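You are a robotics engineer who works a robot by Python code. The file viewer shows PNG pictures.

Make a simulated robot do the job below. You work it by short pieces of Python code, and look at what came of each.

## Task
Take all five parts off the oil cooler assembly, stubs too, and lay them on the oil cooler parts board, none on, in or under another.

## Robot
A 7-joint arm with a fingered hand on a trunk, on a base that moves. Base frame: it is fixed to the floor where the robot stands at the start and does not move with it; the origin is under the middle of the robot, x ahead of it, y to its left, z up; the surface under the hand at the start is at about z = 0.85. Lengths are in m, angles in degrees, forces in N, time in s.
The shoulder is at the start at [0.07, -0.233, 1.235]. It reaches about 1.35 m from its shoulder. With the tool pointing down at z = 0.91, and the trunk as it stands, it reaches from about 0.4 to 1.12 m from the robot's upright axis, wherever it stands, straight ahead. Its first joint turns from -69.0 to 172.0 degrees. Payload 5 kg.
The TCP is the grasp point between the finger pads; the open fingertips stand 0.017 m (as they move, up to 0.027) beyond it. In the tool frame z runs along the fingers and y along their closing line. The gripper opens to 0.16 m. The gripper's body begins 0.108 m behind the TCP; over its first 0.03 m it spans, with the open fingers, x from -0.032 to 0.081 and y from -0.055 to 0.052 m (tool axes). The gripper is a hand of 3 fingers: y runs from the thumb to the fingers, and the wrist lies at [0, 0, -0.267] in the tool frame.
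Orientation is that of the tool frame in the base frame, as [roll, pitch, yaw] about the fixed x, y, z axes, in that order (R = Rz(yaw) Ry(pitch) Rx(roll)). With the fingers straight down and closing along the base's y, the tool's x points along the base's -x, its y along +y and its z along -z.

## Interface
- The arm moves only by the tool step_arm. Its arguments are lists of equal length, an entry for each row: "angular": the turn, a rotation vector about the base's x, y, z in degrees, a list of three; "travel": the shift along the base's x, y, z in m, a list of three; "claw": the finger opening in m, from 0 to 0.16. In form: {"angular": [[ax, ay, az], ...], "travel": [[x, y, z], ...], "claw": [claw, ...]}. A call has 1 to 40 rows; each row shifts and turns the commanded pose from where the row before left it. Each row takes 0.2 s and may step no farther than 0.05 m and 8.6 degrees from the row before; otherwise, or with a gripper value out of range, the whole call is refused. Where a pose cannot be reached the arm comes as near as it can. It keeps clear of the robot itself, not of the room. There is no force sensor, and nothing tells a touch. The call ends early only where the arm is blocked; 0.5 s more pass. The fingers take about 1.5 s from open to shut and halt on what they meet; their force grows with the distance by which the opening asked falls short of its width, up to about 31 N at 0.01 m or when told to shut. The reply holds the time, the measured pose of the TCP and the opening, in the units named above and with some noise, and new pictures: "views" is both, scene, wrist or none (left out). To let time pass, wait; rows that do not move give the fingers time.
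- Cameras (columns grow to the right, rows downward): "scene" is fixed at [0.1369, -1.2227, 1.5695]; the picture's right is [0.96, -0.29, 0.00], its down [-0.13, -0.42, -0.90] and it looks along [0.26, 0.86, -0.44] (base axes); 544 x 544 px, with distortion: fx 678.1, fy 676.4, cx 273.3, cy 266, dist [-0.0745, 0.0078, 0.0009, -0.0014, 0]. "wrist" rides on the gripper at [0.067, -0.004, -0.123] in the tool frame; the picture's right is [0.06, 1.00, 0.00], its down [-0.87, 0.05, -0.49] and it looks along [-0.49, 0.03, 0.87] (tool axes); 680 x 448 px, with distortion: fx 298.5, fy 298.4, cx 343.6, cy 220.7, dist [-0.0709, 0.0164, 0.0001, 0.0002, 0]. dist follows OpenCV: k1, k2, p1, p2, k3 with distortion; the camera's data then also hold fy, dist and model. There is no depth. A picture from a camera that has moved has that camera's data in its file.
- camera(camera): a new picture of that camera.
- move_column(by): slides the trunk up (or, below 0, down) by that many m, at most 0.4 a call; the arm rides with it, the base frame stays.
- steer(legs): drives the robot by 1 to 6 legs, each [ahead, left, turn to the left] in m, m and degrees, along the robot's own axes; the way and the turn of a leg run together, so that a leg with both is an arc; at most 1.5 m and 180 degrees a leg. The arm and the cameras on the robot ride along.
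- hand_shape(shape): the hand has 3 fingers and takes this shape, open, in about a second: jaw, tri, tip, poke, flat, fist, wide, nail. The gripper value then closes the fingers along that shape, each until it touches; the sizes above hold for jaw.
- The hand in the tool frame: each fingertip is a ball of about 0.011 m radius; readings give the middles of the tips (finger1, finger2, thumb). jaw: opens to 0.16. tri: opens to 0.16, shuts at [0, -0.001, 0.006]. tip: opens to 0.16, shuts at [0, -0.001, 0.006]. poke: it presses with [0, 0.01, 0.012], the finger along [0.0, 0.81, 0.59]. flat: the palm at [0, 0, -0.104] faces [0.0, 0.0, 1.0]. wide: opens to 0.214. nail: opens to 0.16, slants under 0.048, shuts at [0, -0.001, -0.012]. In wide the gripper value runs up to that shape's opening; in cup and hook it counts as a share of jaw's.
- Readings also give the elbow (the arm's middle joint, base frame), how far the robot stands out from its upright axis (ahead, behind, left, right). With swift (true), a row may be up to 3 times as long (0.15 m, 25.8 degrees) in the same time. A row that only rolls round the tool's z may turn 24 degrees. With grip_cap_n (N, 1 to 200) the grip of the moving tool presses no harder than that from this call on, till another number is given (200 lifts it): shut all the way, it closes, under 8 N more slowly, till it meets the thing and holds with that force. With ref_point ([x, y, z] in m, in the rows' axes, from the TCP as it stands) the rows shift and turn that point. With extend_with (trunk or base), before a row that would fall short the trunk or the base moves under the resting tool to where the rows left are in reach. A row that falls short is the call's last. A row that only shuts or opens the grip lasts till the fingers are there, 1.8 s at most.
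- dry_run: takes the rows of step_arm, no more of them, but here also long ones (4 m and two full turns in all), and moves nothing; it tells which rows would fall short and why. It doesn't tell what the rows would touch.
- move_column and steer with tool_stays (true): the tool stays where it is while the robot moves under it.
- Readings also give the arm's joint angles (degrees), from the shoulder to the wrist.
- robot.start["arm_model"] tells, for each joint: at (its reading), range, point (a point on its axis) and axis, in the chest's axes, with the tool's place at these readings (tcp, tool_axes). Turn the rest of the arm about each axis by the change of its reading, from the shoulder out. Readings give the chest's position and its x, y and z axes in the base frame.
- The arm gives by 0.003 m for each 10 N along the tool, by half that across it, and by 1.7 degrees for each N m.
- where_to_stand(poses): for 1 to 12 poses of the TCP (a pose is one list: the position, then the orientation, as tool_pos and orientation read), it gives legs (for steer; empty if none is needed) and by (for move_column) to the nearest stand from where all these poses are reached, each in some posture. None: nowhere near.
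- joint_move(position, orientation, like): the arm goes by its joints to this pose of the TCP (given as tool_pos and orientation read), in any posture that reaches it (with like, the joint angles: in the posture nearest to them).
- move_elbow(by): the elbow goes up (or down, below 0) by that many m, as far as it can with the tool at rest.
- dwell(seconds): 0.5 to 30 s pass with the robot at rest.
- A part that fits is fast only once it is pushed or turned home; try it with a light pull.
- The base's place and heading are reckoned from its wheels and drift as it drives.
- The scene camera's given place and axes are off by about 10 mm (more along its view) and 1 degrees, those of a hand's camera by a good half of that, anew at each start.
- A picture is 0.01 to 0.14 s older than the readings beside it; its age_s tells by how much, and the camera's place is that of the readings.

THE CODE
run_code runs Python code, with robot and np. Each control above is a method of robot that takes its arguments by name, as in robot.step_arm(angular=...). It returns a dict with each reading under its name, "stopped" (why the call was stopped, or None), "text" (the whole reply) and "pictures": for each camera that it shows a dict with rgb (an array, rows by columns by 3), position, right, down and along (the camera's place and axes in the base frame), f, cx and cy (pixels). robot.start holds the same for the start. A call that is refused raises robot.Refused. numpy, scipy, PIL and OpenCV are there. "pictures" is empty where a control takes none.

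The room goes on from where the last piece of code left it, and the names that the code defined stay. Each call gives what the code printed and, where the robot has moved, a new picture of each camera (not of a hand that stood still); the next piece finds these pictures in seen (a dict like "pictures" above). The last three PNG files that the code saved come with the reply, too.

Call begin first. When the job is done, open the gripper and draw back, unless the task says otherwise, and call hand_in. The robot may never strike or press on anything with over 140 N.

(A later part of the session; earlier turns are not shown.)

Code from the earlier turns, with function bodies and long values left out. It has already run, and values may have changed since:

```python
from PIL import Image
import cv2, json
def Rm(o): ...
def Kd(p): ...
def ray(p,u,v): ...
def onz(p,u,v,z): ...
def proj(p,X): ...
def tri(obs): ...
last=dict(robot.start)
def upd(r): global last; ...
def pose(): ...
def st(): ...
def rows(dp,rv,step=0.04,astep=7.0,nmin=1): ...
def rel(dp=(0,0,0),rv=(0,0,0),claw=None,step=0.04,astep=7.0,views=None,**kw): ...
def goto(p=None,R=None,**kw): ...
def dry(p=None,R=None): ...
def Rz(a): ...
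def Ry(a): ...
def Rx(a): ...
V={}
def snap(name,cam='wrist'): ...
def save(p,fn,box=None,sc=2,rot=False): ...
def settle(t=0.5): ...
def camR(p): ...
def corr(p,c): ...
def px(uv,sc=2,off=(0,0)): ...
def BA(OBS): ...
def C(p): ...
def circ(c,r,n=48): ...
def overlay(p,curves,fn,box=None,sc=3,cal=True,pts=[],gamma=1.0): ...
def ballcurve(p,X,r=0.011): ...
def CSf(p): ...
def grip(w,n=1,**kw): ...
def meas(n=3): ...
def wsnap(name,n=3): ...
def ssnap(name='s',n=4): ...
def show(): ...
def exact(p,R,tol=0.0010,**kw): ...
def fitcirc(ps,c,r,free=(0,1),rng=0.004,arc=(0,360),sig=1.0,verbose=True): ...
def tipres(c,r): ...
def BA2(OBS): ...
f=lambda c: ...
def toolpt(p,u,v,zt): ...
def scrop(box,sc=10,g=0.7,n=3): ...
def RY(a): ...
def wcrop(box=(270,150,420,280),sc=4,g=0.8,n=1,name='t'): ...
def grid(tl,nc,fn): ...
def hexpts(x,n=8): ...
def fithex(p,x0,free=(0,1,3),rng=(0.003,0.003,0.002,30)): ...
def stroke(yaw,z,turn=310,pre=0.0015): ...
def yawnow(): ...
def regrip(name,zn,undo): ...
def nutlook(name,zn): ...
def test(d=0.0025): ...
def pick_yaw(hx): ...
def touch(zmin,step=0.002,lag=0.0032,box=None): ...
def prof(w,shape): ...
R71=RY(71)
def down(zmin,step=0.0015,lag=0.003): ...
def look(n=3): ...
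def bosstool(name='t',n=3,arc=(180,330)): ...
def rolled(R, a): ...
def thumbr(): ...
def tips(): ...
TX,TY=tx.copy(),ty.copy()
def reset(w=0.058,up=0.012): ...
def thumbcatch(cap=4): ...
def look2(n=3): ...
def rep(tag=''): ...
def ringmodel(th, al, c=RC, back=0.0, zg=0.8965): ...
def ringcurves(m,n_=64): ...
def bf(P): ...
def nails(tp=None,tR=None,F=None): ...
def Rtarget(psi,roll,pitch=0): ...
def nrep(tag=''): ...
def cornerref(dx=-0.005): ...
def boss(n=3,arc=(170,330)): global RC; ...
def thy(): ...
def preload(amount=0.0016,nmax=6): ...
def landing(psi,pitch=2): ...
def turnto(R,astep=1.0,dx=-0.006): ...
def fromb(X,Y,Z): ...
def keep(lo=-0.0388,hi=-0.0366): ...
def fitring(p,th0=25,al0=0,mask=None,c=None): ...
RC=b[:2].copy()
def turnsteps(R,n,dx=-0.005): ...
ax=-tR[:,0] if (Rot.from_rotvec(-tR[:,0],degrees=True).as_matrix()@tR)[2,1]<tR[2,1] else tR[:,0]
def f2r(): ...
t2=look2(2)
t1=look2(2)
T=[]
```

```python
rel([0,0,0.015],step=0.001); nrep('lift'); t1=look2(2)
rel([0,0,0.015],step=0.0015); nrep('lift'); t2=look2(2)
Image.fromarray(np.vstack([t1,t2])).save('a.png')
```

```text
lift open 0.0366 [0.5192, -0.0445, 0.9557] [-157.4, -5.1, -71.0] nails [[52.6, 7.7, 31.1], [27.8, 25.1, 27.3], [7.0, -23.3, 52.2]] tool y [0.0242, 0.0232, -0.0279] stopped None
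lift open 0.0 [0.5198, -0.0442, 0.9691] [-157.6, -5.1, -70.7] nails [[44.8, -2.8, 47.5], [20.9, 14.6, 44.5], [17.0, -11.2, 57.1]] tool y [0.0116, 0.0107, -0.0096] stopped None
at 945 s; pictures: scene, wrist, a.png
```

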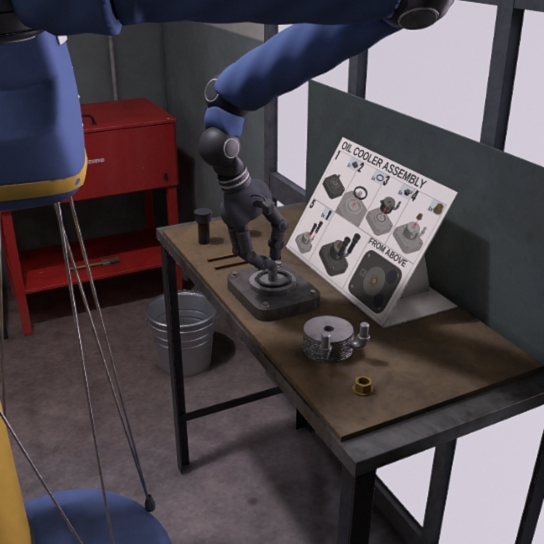

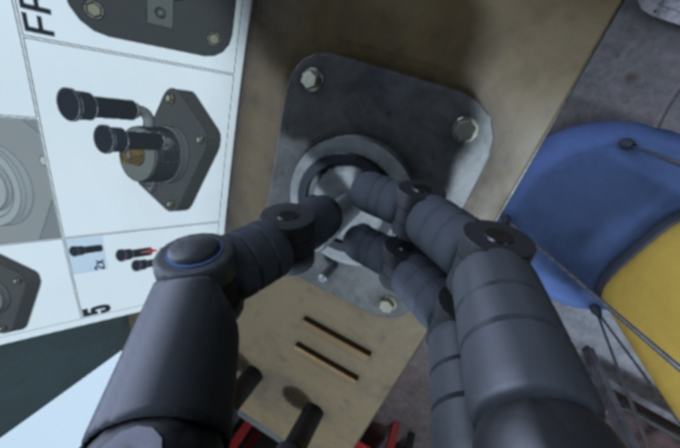

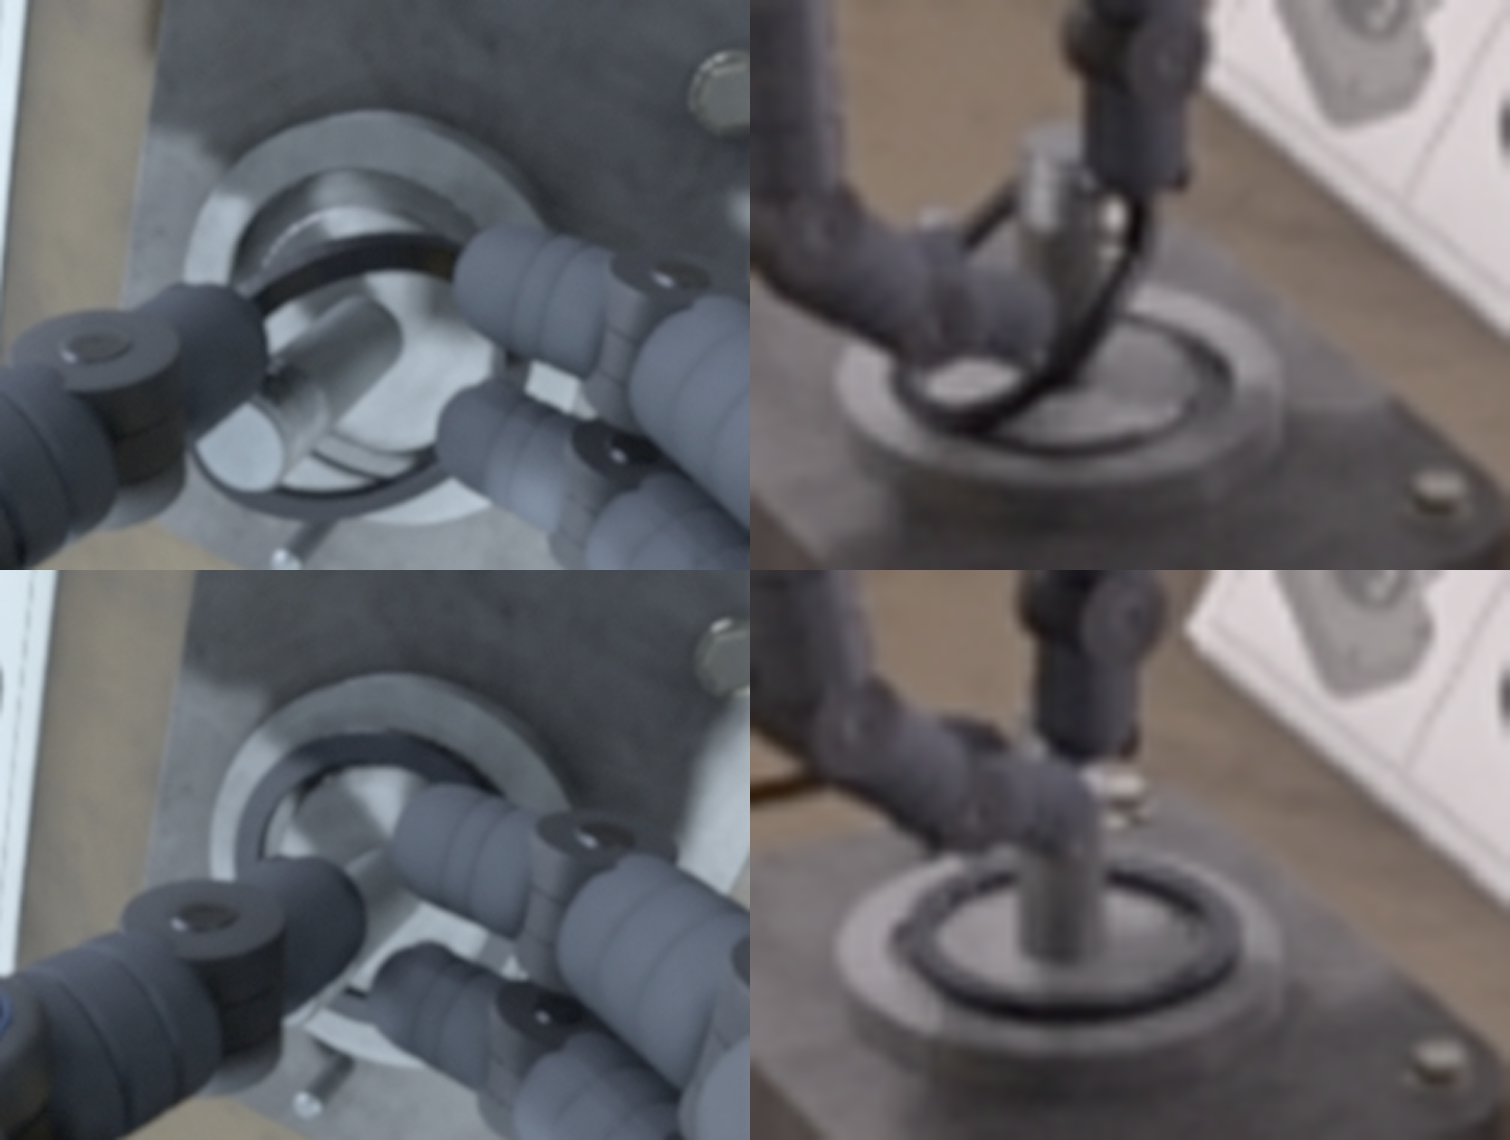

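```python
rel(np.array([0,0,0.045])+0.003*TX,step=0.004); grip(0.075,grip_cap_n=200)
goto(np.r_[RC,0.99],R71,step=0.006,astep=3); settle(); st()
p=wsnap('r1',6); b=fitcirc(p,[*RC,0.9005],0.0506,free=(0,1),rng=0.003); RC=b[:2].copy()
overlay(p,[circ(b[:3],0.0506),circ(b[:3],0.039)],'a.png',box=(260,80,420,240),sc=7,gamma=0.6)
Image.fromarray(wcrop((260,80,420,240),sc=7,g=0.6,n=6)).save('b.png')
Image.fromarray(scrop((240,250,310,302),sc=16,n=8,g=0.6)).save('c.png')
```

```text
t 953.4 pos [0.5332, -0.0176, 0.9919] ori [179.8, 0.0, -108.6] open 0.0746 q [94.5, 19.4, -118.3, 123.2, -65.0, -10.7, 28.9]
circle [ 0.5345 -0.0193  0.9005  0.0506] 0.441
at 953 s; pictures: scene, wrist, a.png, b.png, c.png
```

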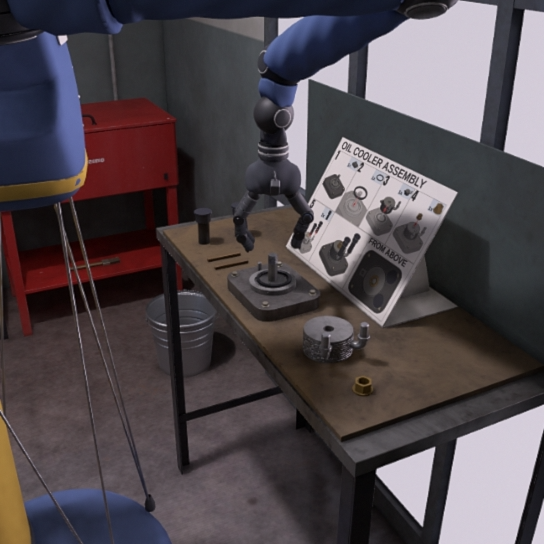

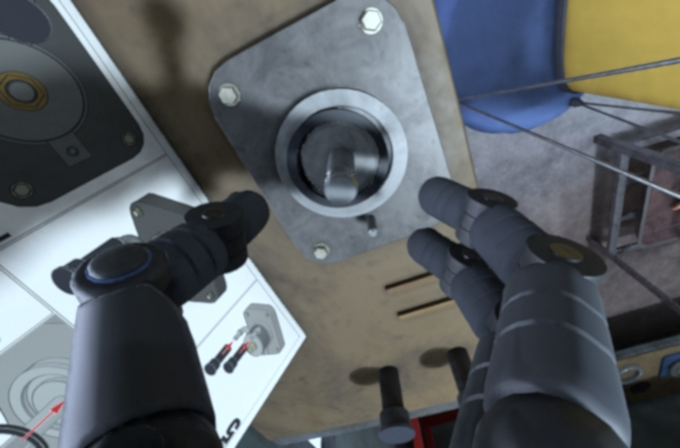

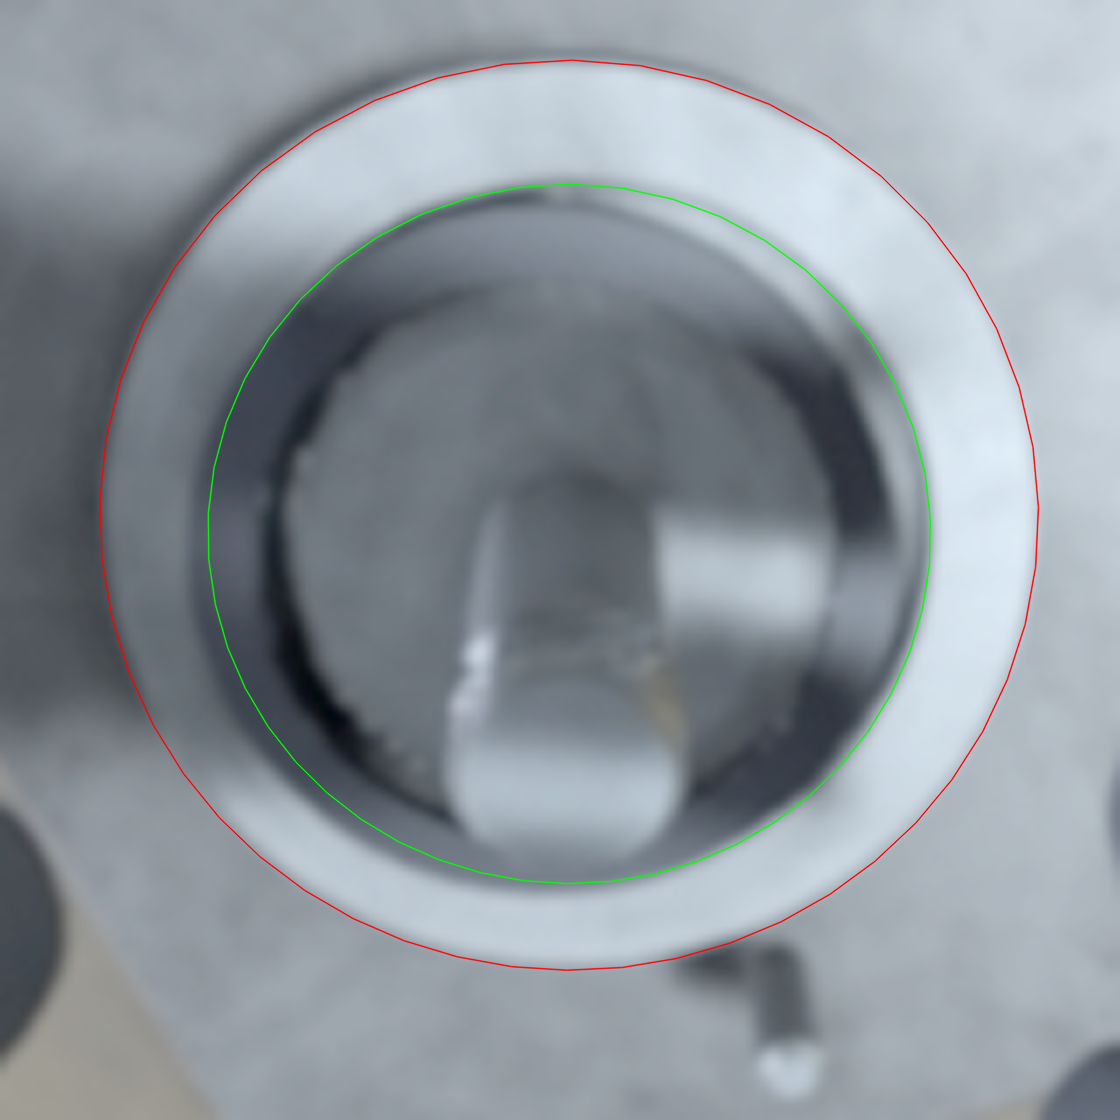

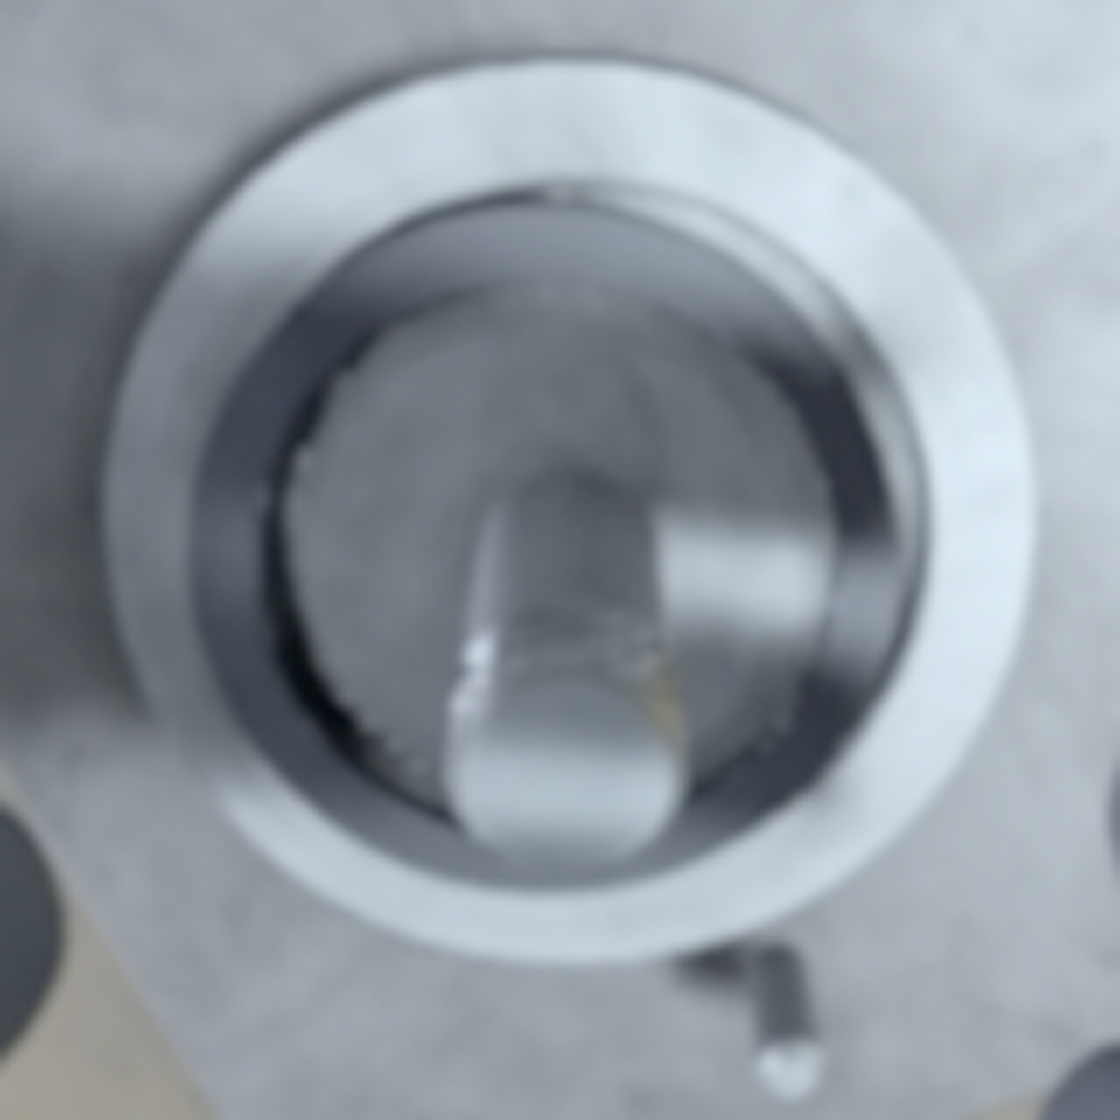

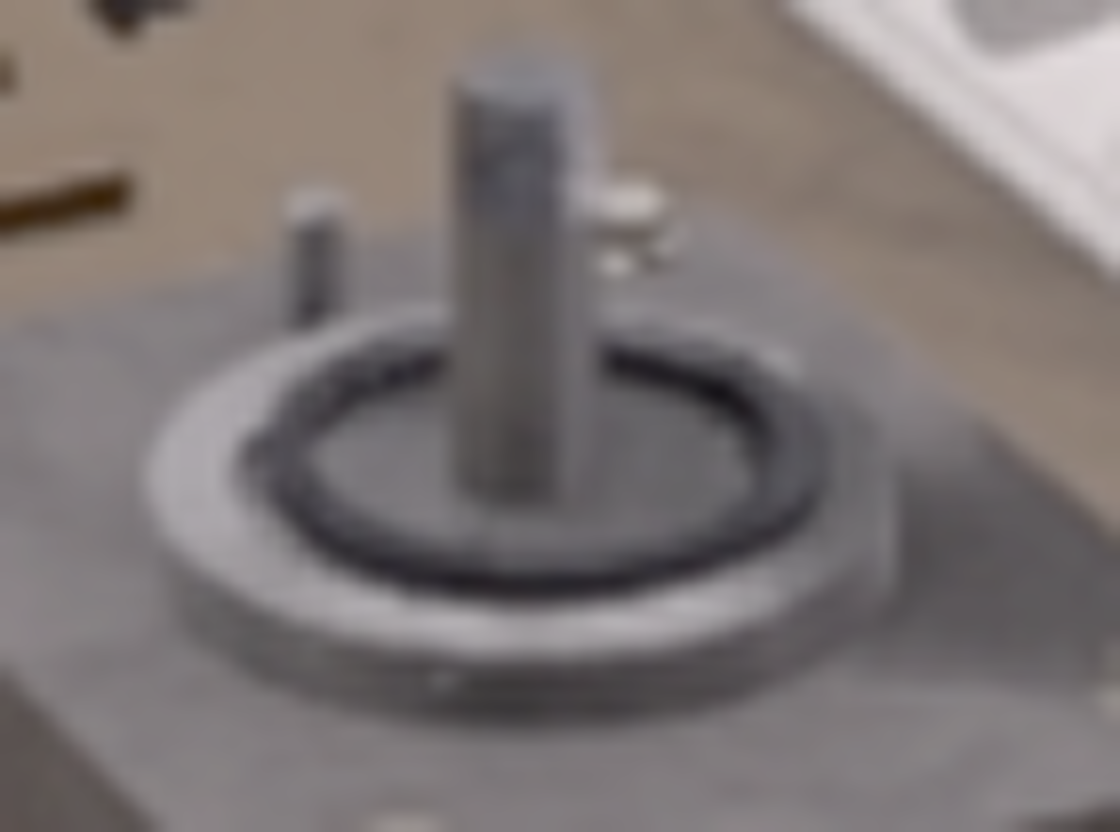

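```python
p=V['r1']
g=fitcirc(p,[*(RC-0.003*TY[:2]),0.9045],0.0380,free=(0,1,3),rng=0.002)
g2=fitcirc(p,[*g[:2],0.9045],0.031,free=(0,1,3),rng=0.0015)
off=g[:2]-RC; print('offset',off*1000,np.degrees(np.arctan2(off[1],off[0])),(g2[:2]-RC)*1000)
overlay(p,[circ(g[:3],g[3]),circ(g2[:3],g2[3])],'a.png',box=(260,80,420,240),sc=6,gamma=0.6)
print(np.round(RY(161),3))
goto(np.r_[RC,1.0],RY(161),step=0.01,astep=5); settle(); st()
p=wsnap('r2',6); b=fitcirc(p,[*RC,0.9005],0.0506,free=(0,1),rng=0.004)
g=fitcirc(p,[*(b[:2]+off),0.9045],0.0380,free=(0,1),rng=0.002)
off2=g[:2]-b[:2]; print('offset',off2*1000,np.degrees(np.arctan2(off2[1],off2[0])))
overlay(p,[circ(g[:3],g[3]),circ(g[:3],0.031),circ(b[:3],0.0506)],'b.png',box=(260,70,420,230),sc=6,gamma=0.6)
```

```text
circle [ 0.5372 -0.0194  0.9045  0.0377] 0.541
circle [ 0.5353 -0.0203  0.9045  0.0291] 0.463
offset [ 2.6347 -0.1682] -3.6531566367778545 [ 0.7983 -1.0045]
[[ 0.946 -0.326  0.   ]
 [-0.326 -0.946  0.   ]
 [ 0.     0.    -1.   ]]
t 957.8 pos [0.5352, -0.0175, 0.9977] ori [-179.8, 0.1, -19.4] open 0.0746 q [99.4, 17.3, -123.9, 123.9, -58.8, -9.3, -59.4]
circle [ 0.5319 -0.0192  0.9005  0.0506] 0.469
circle [ 0.5358 -0.0193  0.9045  0.038 ] 0.332
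offset [ 3.8218 -0.1706] -2.5553445839806215
at 958 s; pictures: scene, wrist, a.png, b.png
```

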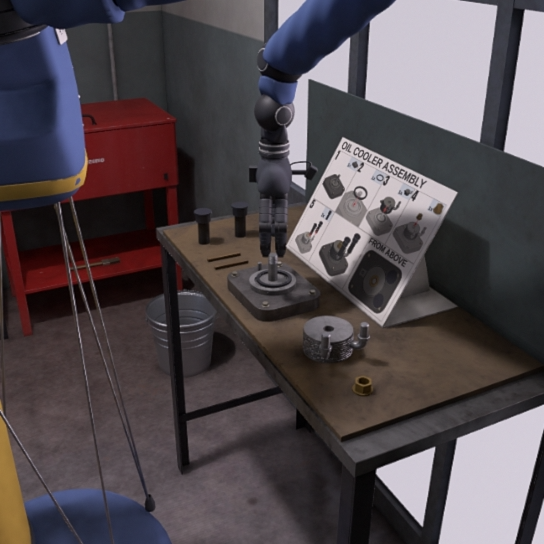

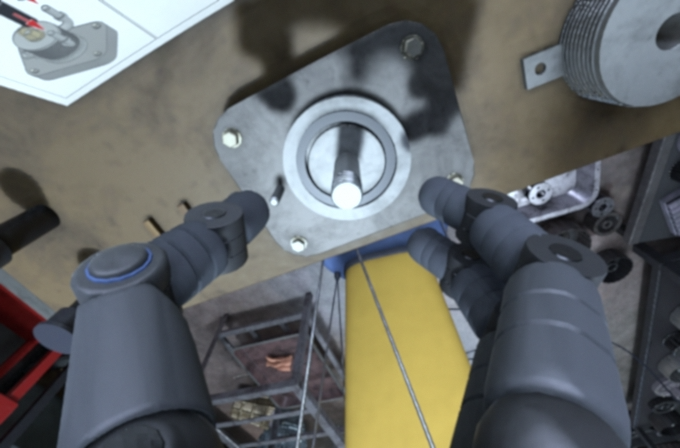

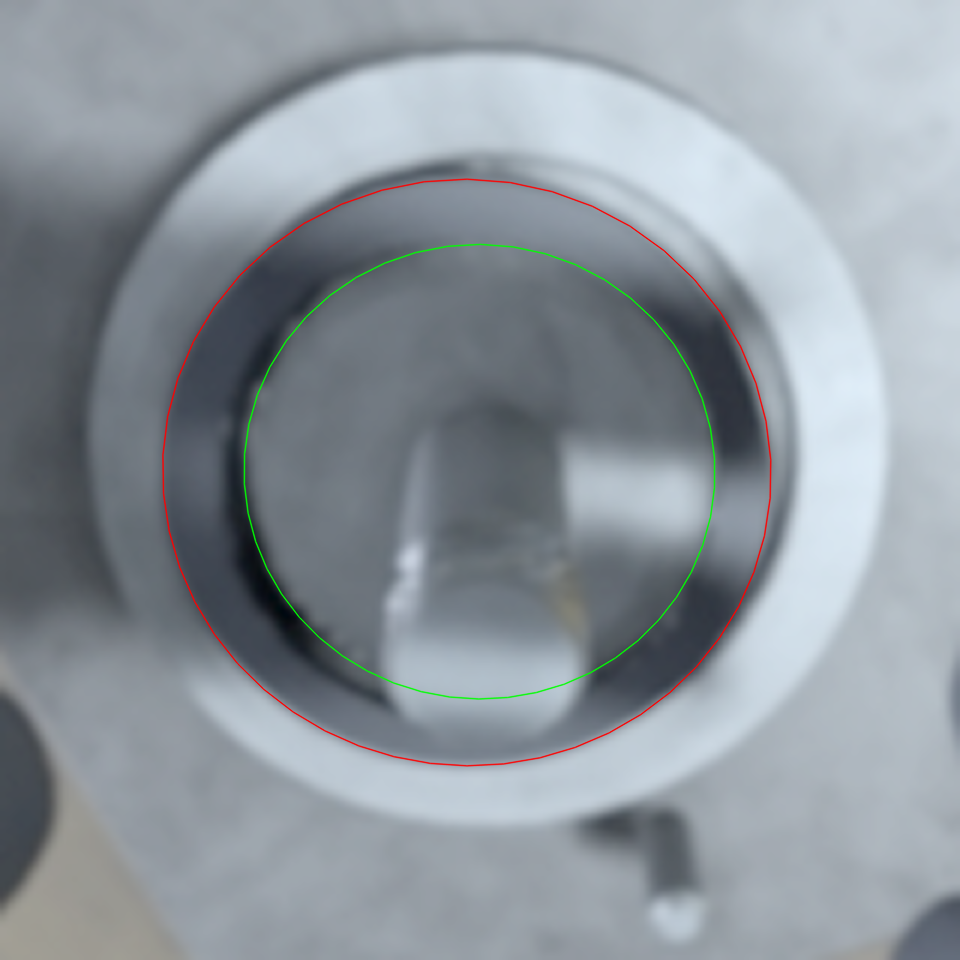

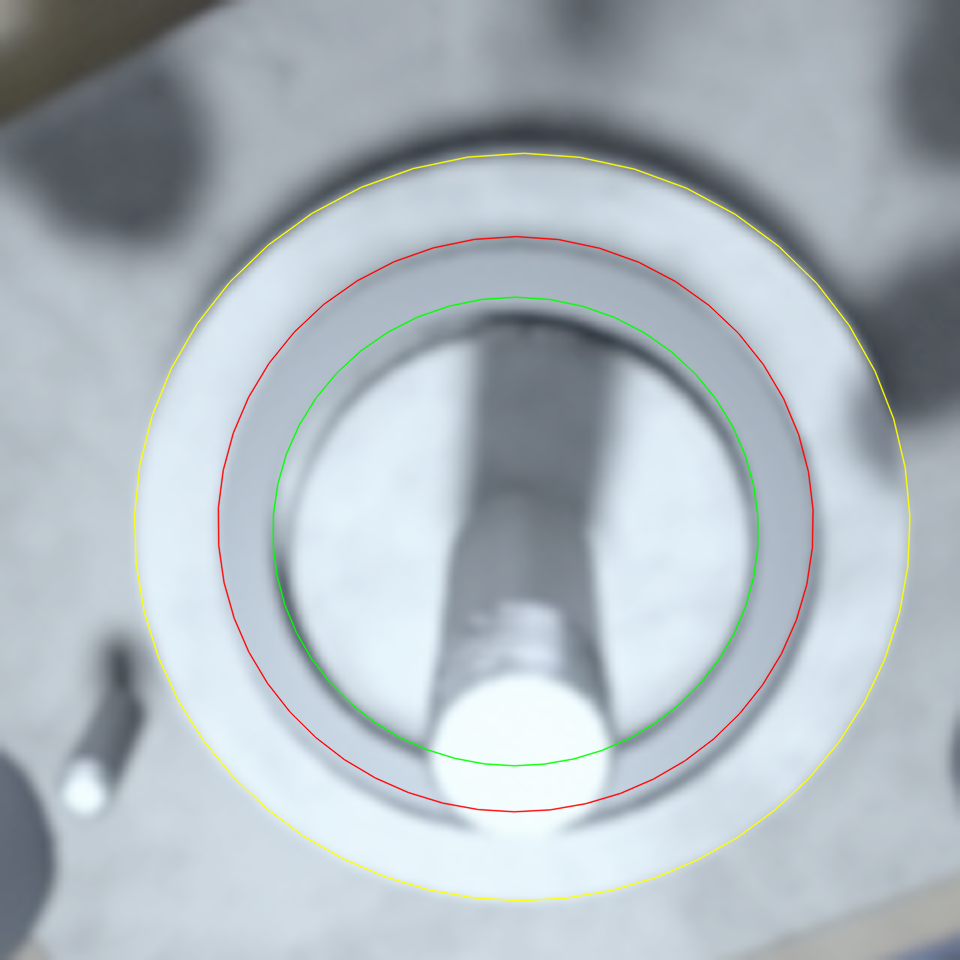

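```python
grip(0.058)
RG=rolled(RY(161),1.3); gx=RY(161)[:,0]; gy=RY(161)[:,1]
off=np.array([0.0030,-0.0002]); RC=np.array([0.5330,-0.0192])
def gtarget(z): return np.r_[RC+off,z]+0.0024*gy+0.0012*gx
exact(gtarget(0.934),RG,step=0.006,tol=0.0012)
p=wsnap('r3',6); b=fitcirc(p,[*RC,0.9005],0.0506,free=(0,1),rng=0.004,arc=(270,420))
g=fitcirc(p,[*(b[:2]+off),0.9045],0.0378,free=(0,1),rng=0.002)
tp,tR=p['tool']; print('offset',(g[:2]-b[:2])*1000,'ring in tool',tR.T@(g[:3]-tp),'boss in tool',tR.T@(b[:3]-tp)); print(last['fingertips'])
overlay(p,[circ(g[:3],g[3]),circ(g[:3],0.031),circ(b[:3],0.0506)],'a.png',box=(230,110,460,320),sc=5,gamma=1.0)
Image.fromarray(scrop((240,250,310,302),sc=14,n=4,g=0.6)).save('c.png')
```

```text
t 962.1 pos [0.5362, -0.0213, 0.9344] ori [178.7, -0.1, -18.7] open 0.058 q [93.9, 15.4, -127.2, 118.9, -57.1, -12.8, -62.8]
circle [ 0.5331 -0.0191  0.9005  0.0506] 0.514
circle [ 0.5352 -0.0184  0.9045  0.0378] 0.342
offset [2.0436 0.7029] ring in tool [-0.0019 -0.0031  0.0298] boss in tool [-0.0037 -0.0019  0.0339]
[[0.0144, 0.0396, 0.006], [-0.0157, 0.039, 0.0076], [0.0005, -0.0406, 0.0051]]
at 962 s; pictures: scene, wrist, a.png, c.png
```

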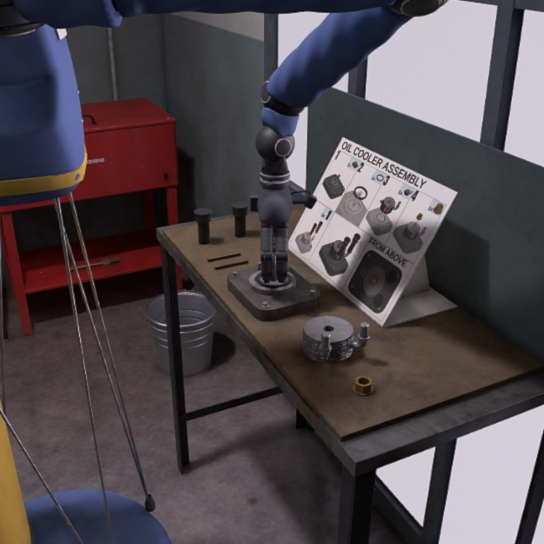

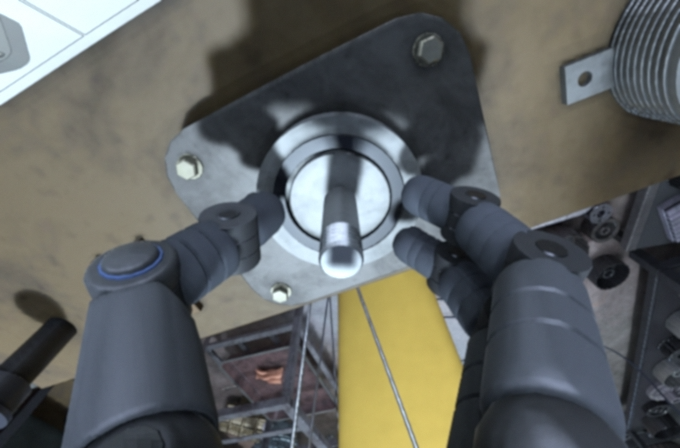

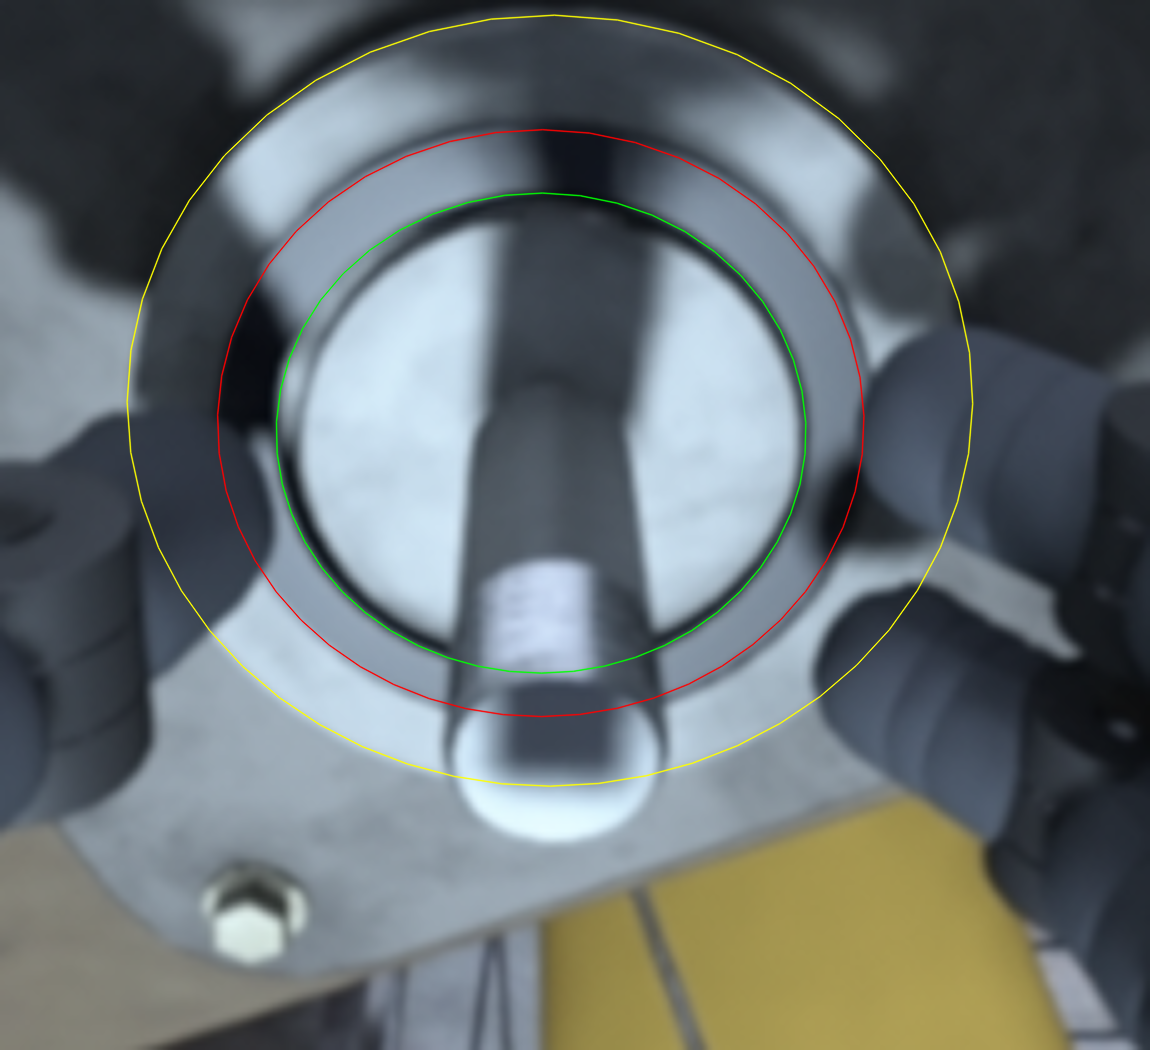

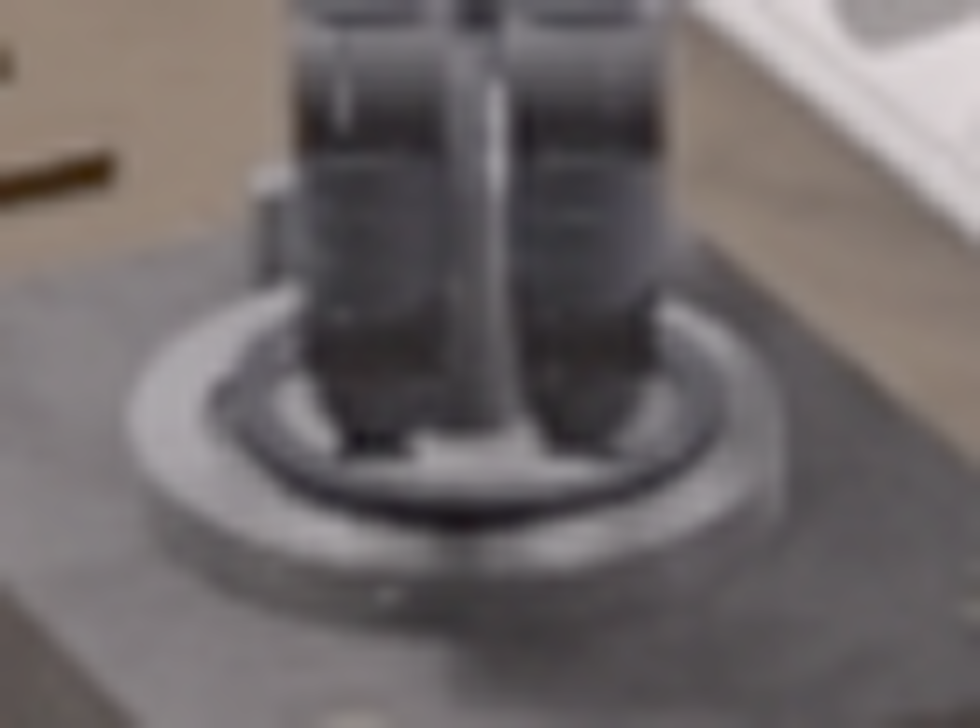

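```python
z=meas(1)[0][2]
rel(np.array([0,0,0.9225-z])-0.001*gy,step=0.0015); settle(); st(); print(last['fingertips'])
p=wsnap('t',3); b=fitcirc(p,[*RC,0.9005],0.0506,free=(0,1),rng=0.004,arc=(270,420),verbose=False); tp,tR=p['tool']; print('boss in tool',tR.T@(b[:3]-tp))
for i in range(3):
    rel([0,0,-0.0015],step=0.0005); st(); print(last['fingertips'],np.round((nails()[0][:,2]-0.9005)*1000,1))
p=wsnap('t',3); b=fitcirc(p,[*RC,0.9005],0.0506,free=(0,1),rng=0.004,arc=(270,420),verbose=False); tp,tR=p['tool']; print('boss in tool',tR.T@(b[:3]-tp))
Image.fromarray(np.hstack([wcrop((220,110,470,310),sc=3,n=3,g=0.8),cv2.resize(scrop((240,250,310,302),sc=12,n=4,g=0.6),(808,600))])).save('a.png')
```

```text
t 965.0 pos [0.5364, -0.021, 0.9222] ori [178.8, 0.0, -18.7] open 0.0566 q [92.9, 15.2, -127.5, 117.9, -56.6, -13.5, -63.5]
[[0.0144, 0.0396, 0.006], [-0.0151, 0.0403, 0.0072], [0.0001, -0.0395, 0.0053]]
boss in tool [-0.0039 -0.002   0.0217]
t 966.0 pos [0.5364, -0.0216, 0.9209] ori [179.0, 0.0, -18.8] open 0.0581 q [92.8, 15.4, -127.6, 117.9, -56.5, -13.6, -63.7]
[[0.0144, 0.0396, 0.006], [-0.0153, 0.0401, 0.006], [-0.0005, -0.0415, 0.0048]] [1.1 1.1 1.3]
t 966.9 pos [0.5365, -0.0212, 0.9204] ori [179.1, 0.0, -18.7] open 0.0585 q [92.7, 15.4, -127.6, 117.9, -56.4, -13.8, -63.8]
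[[0.0144, 0.0391, 0.0068], [-0.0153, 0.0401, 0.006], [-0.0005, -0.0415, 0.0048]] [-0.3  0.5  0.9]
t 967.8 pos [0.5371, -0.0207, 0.9195] ori [179.1, 0.1, -18.7] open 0.0581 q [92.7, 15.4, -127.5, 117.8, -56.3, -13.7, -63.9]
[[0.0144, 0.0391, 0.0068], [-0.0153, 0.0401, 0.006], [-0.0005, -0.0415, 0.0048]] [-1.2 -0.3 -0. ]
boss in tool [-0.0048 -0.0021  0.019 ]
at 968 s; pictures: scene, wrist, a.png
```

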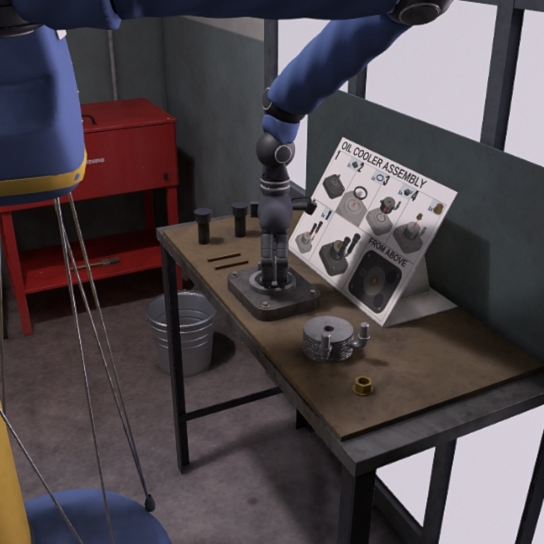

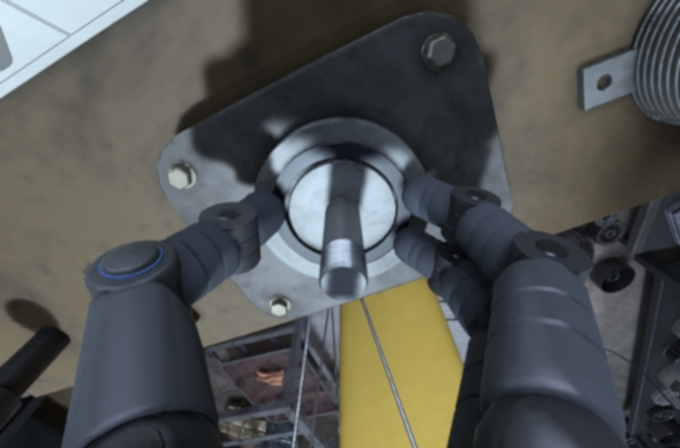

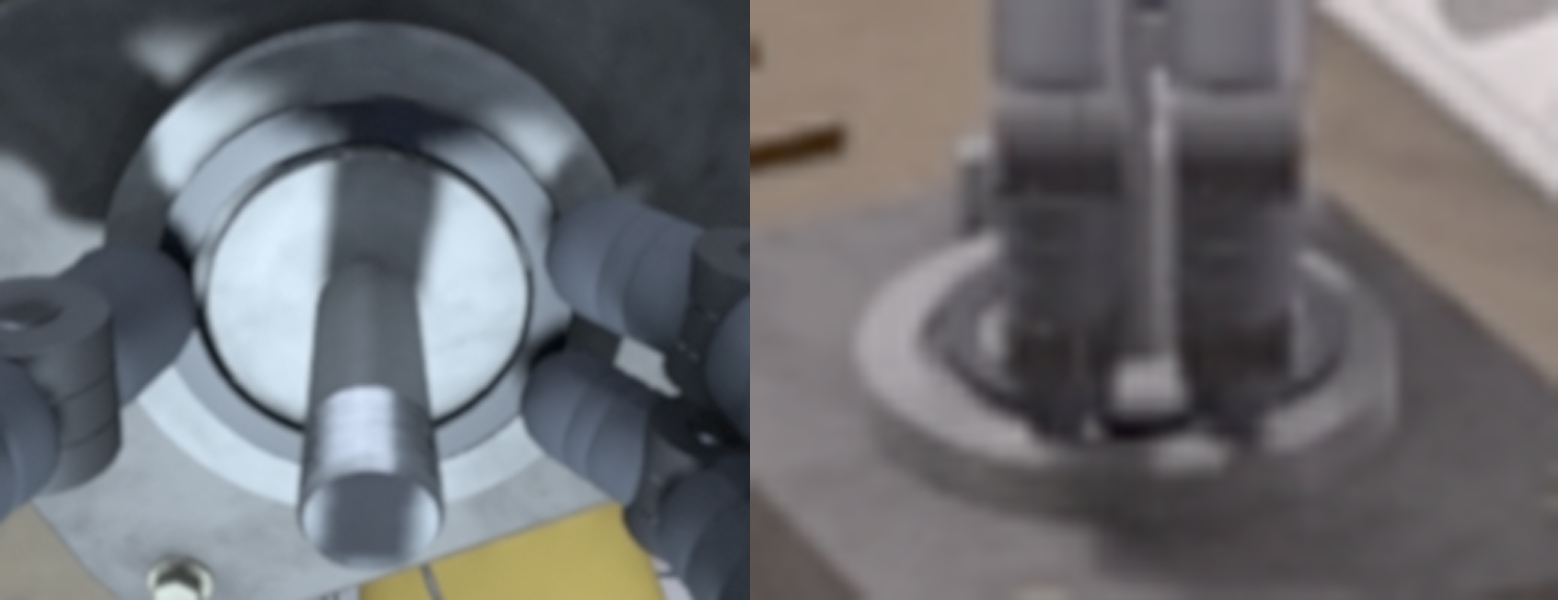

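```python
def look3(n=3,sb=(240,245,310,297)): return np.hstack([wcrop((220,110,470,310),sc=3,n=n,g=0.8),cv2.resize(scrop(sb,sc=12,n=n,g=0.6),(808,600))])
grip(0.0,grip_cap_n=5); st(); print(last['fingertips'])
settle(1.0); st(); print(last['fingertips'])
Image.fromarray(look3()).save('a.png')
```

```text
t 968.5 pos [0.5355, -0.0209, 0.9218] ori [179.1, 0.1, -18.7] open 0.0529 q [92.8, 15.4, -127.5, 117.8, -56.4, -13.6, -63.9]
[[0.0144, 0.0368, 0.0073], [-0.0147, 0.0391, 0.007], [0.0003, -0.0384, 0.0051]]
t 969.5 pos [0.5378, -0.02, 0.9218] ori [179.0, 0.0, -18.7] open 0.054 q [92.8, 15.3, -127.5, 117.7, -56.5, -13.6, -63.8]
[[0.0156, 0.0377, 0.0065], [-0.0152, 0.0388, 0.0059], [-0.0004, -0.0381, 0.0044]]
at 970 s; pictures: scene, wrist, a.png
```

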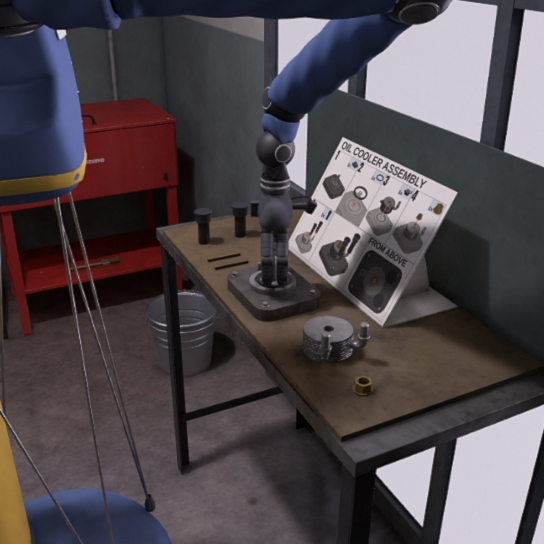

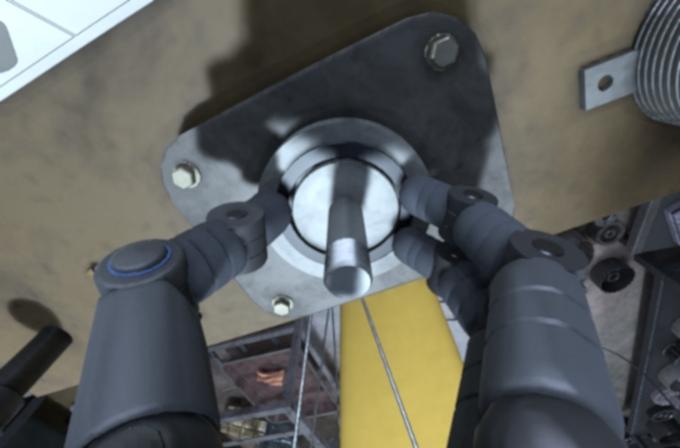

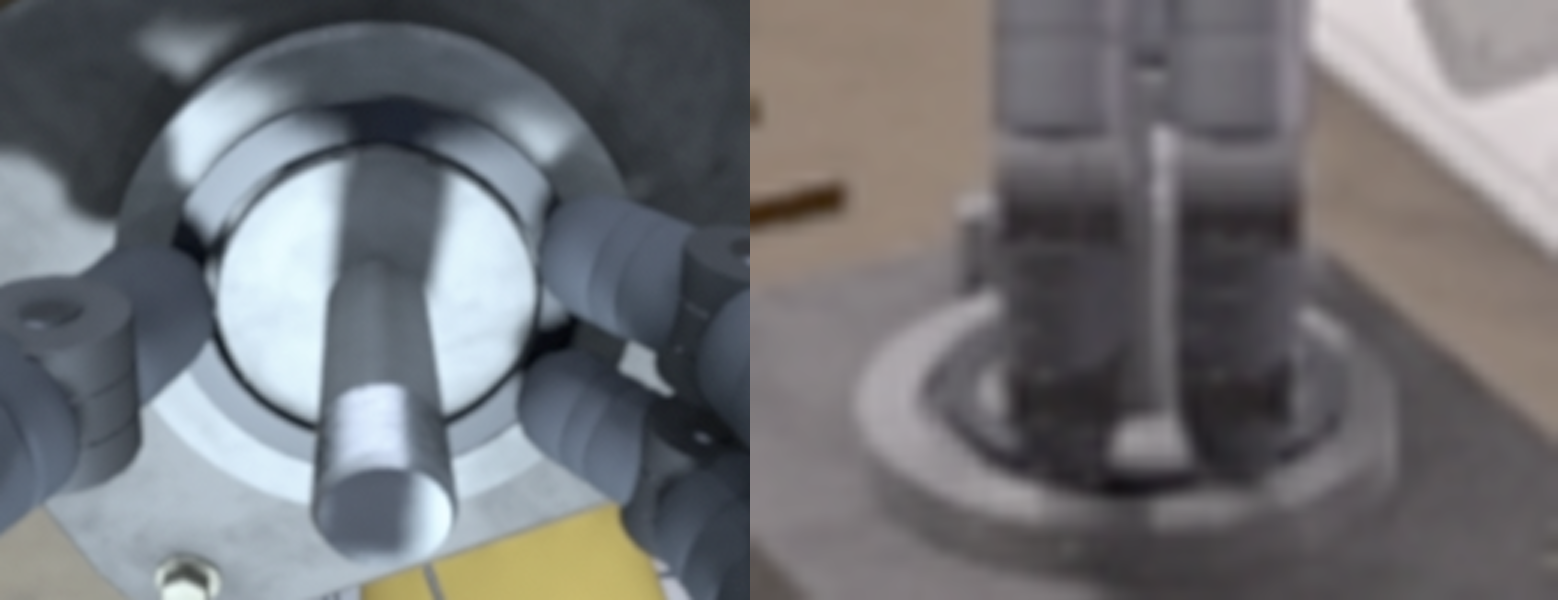

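```python
grip(0.0,grip_cap_n=8); settle(0.7)
def grep(tag=''):
    print(tag,'z',last['tool_pos'][2],'open',last['opening'],'y',[f[1] for f in last['fingertips']],'nail z',np.round((nails()[0][:,2]-0.9005)*1000,1))
grep('cap8')
for i in range(5):
    rel([0,0,0.0008],step=0.0003); settle(0.5); grep('up')
    if last['opening']<0.049: break
Image.fromarray(look3()).save('a.png')
```

```text
cap8 z 0.9207 open 0.0516 y [0.0373, 0.0382, -0.034] nail z [0.4 0.8 1.7]
up z 0.9207 open 0.0516 y [0.0373, 0.0382, -0.034] nail z [0.4 0.8 1.7]
up z 0.921 open 0.0516 y [0.0373, 0.0382, -0.034] nail z [0.7 1.2 1.9]
up z 0.921 open 0.0515 y [0.0373, 0.0382, -0.034] nail z [0.8 1.2 1.8]
up z 0.9226 open 0.0512 y [0.0373, 0.0374, -0.0353] nail z [2.4 2.7 3.4]
up z 0.9224 open 0.0509 y [0.0373, 0.0374, -0.0353] nail z [2.3 2.6 3.1]
at 977 s; pictures: scene, wrist, a.png
```

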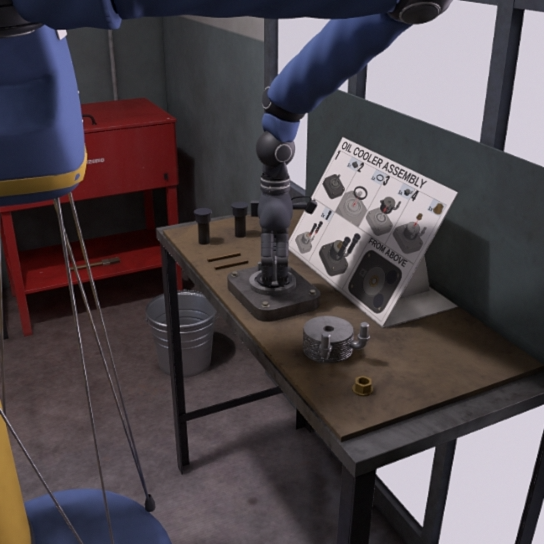

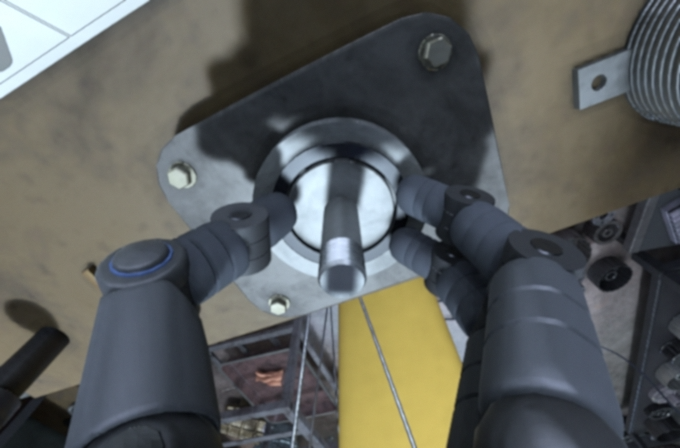

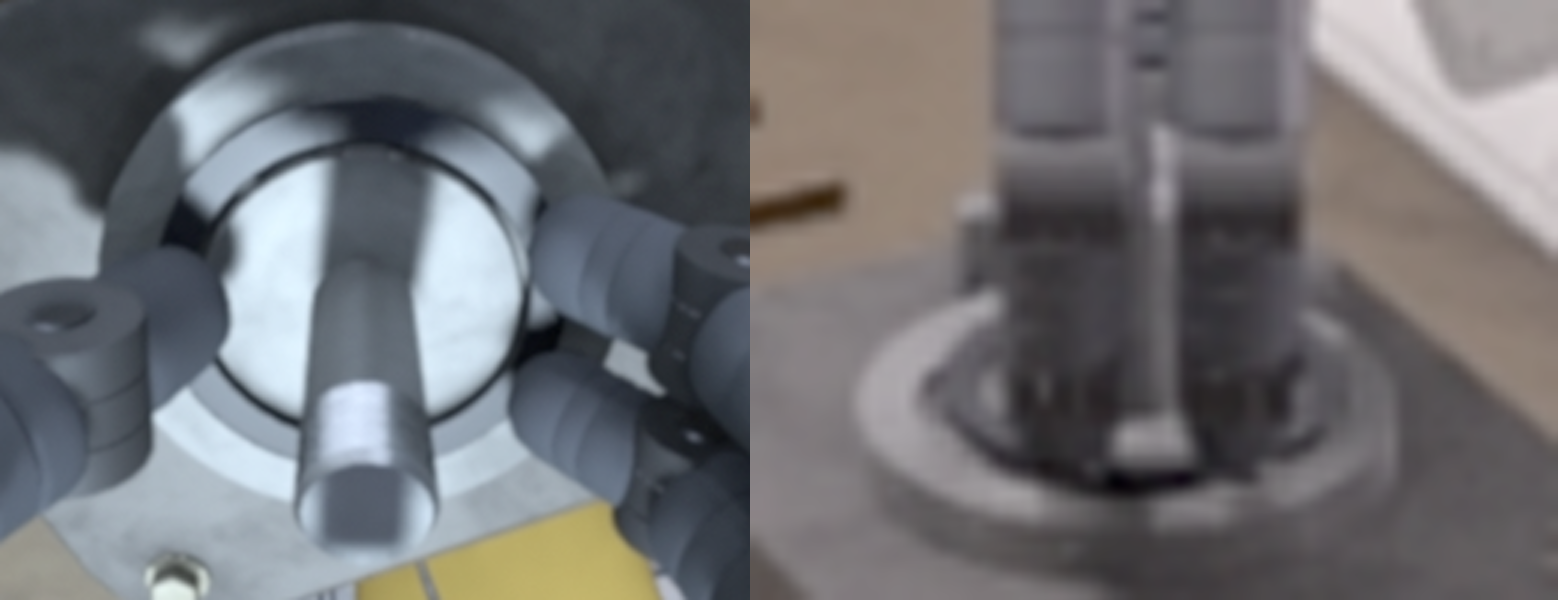

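```python
rel(np.array([0,0,0.003])+0.003*gx,step=0.0006); grep('up'); t1=look3(2)
rel(np.array([0,0,0.004])+0.004*gx,step=0.0008); settle(1.0); grep('up'); t2=look3(2)
Image.fromarray(np.vstack([t1,t2])).save('a.png')
```

```text
up z 0.9263 open 0.0508 y [0.0373, 0.0374, -0.0353] nail z [6.2 6.6 7. ]
up z 0.9293 open 0.0508 y [0.0373, 0.0374, -0.0353] nail z [ 9.2  9.6 10. ]
at 982 s; pictures: scene, wrist, a.png
```

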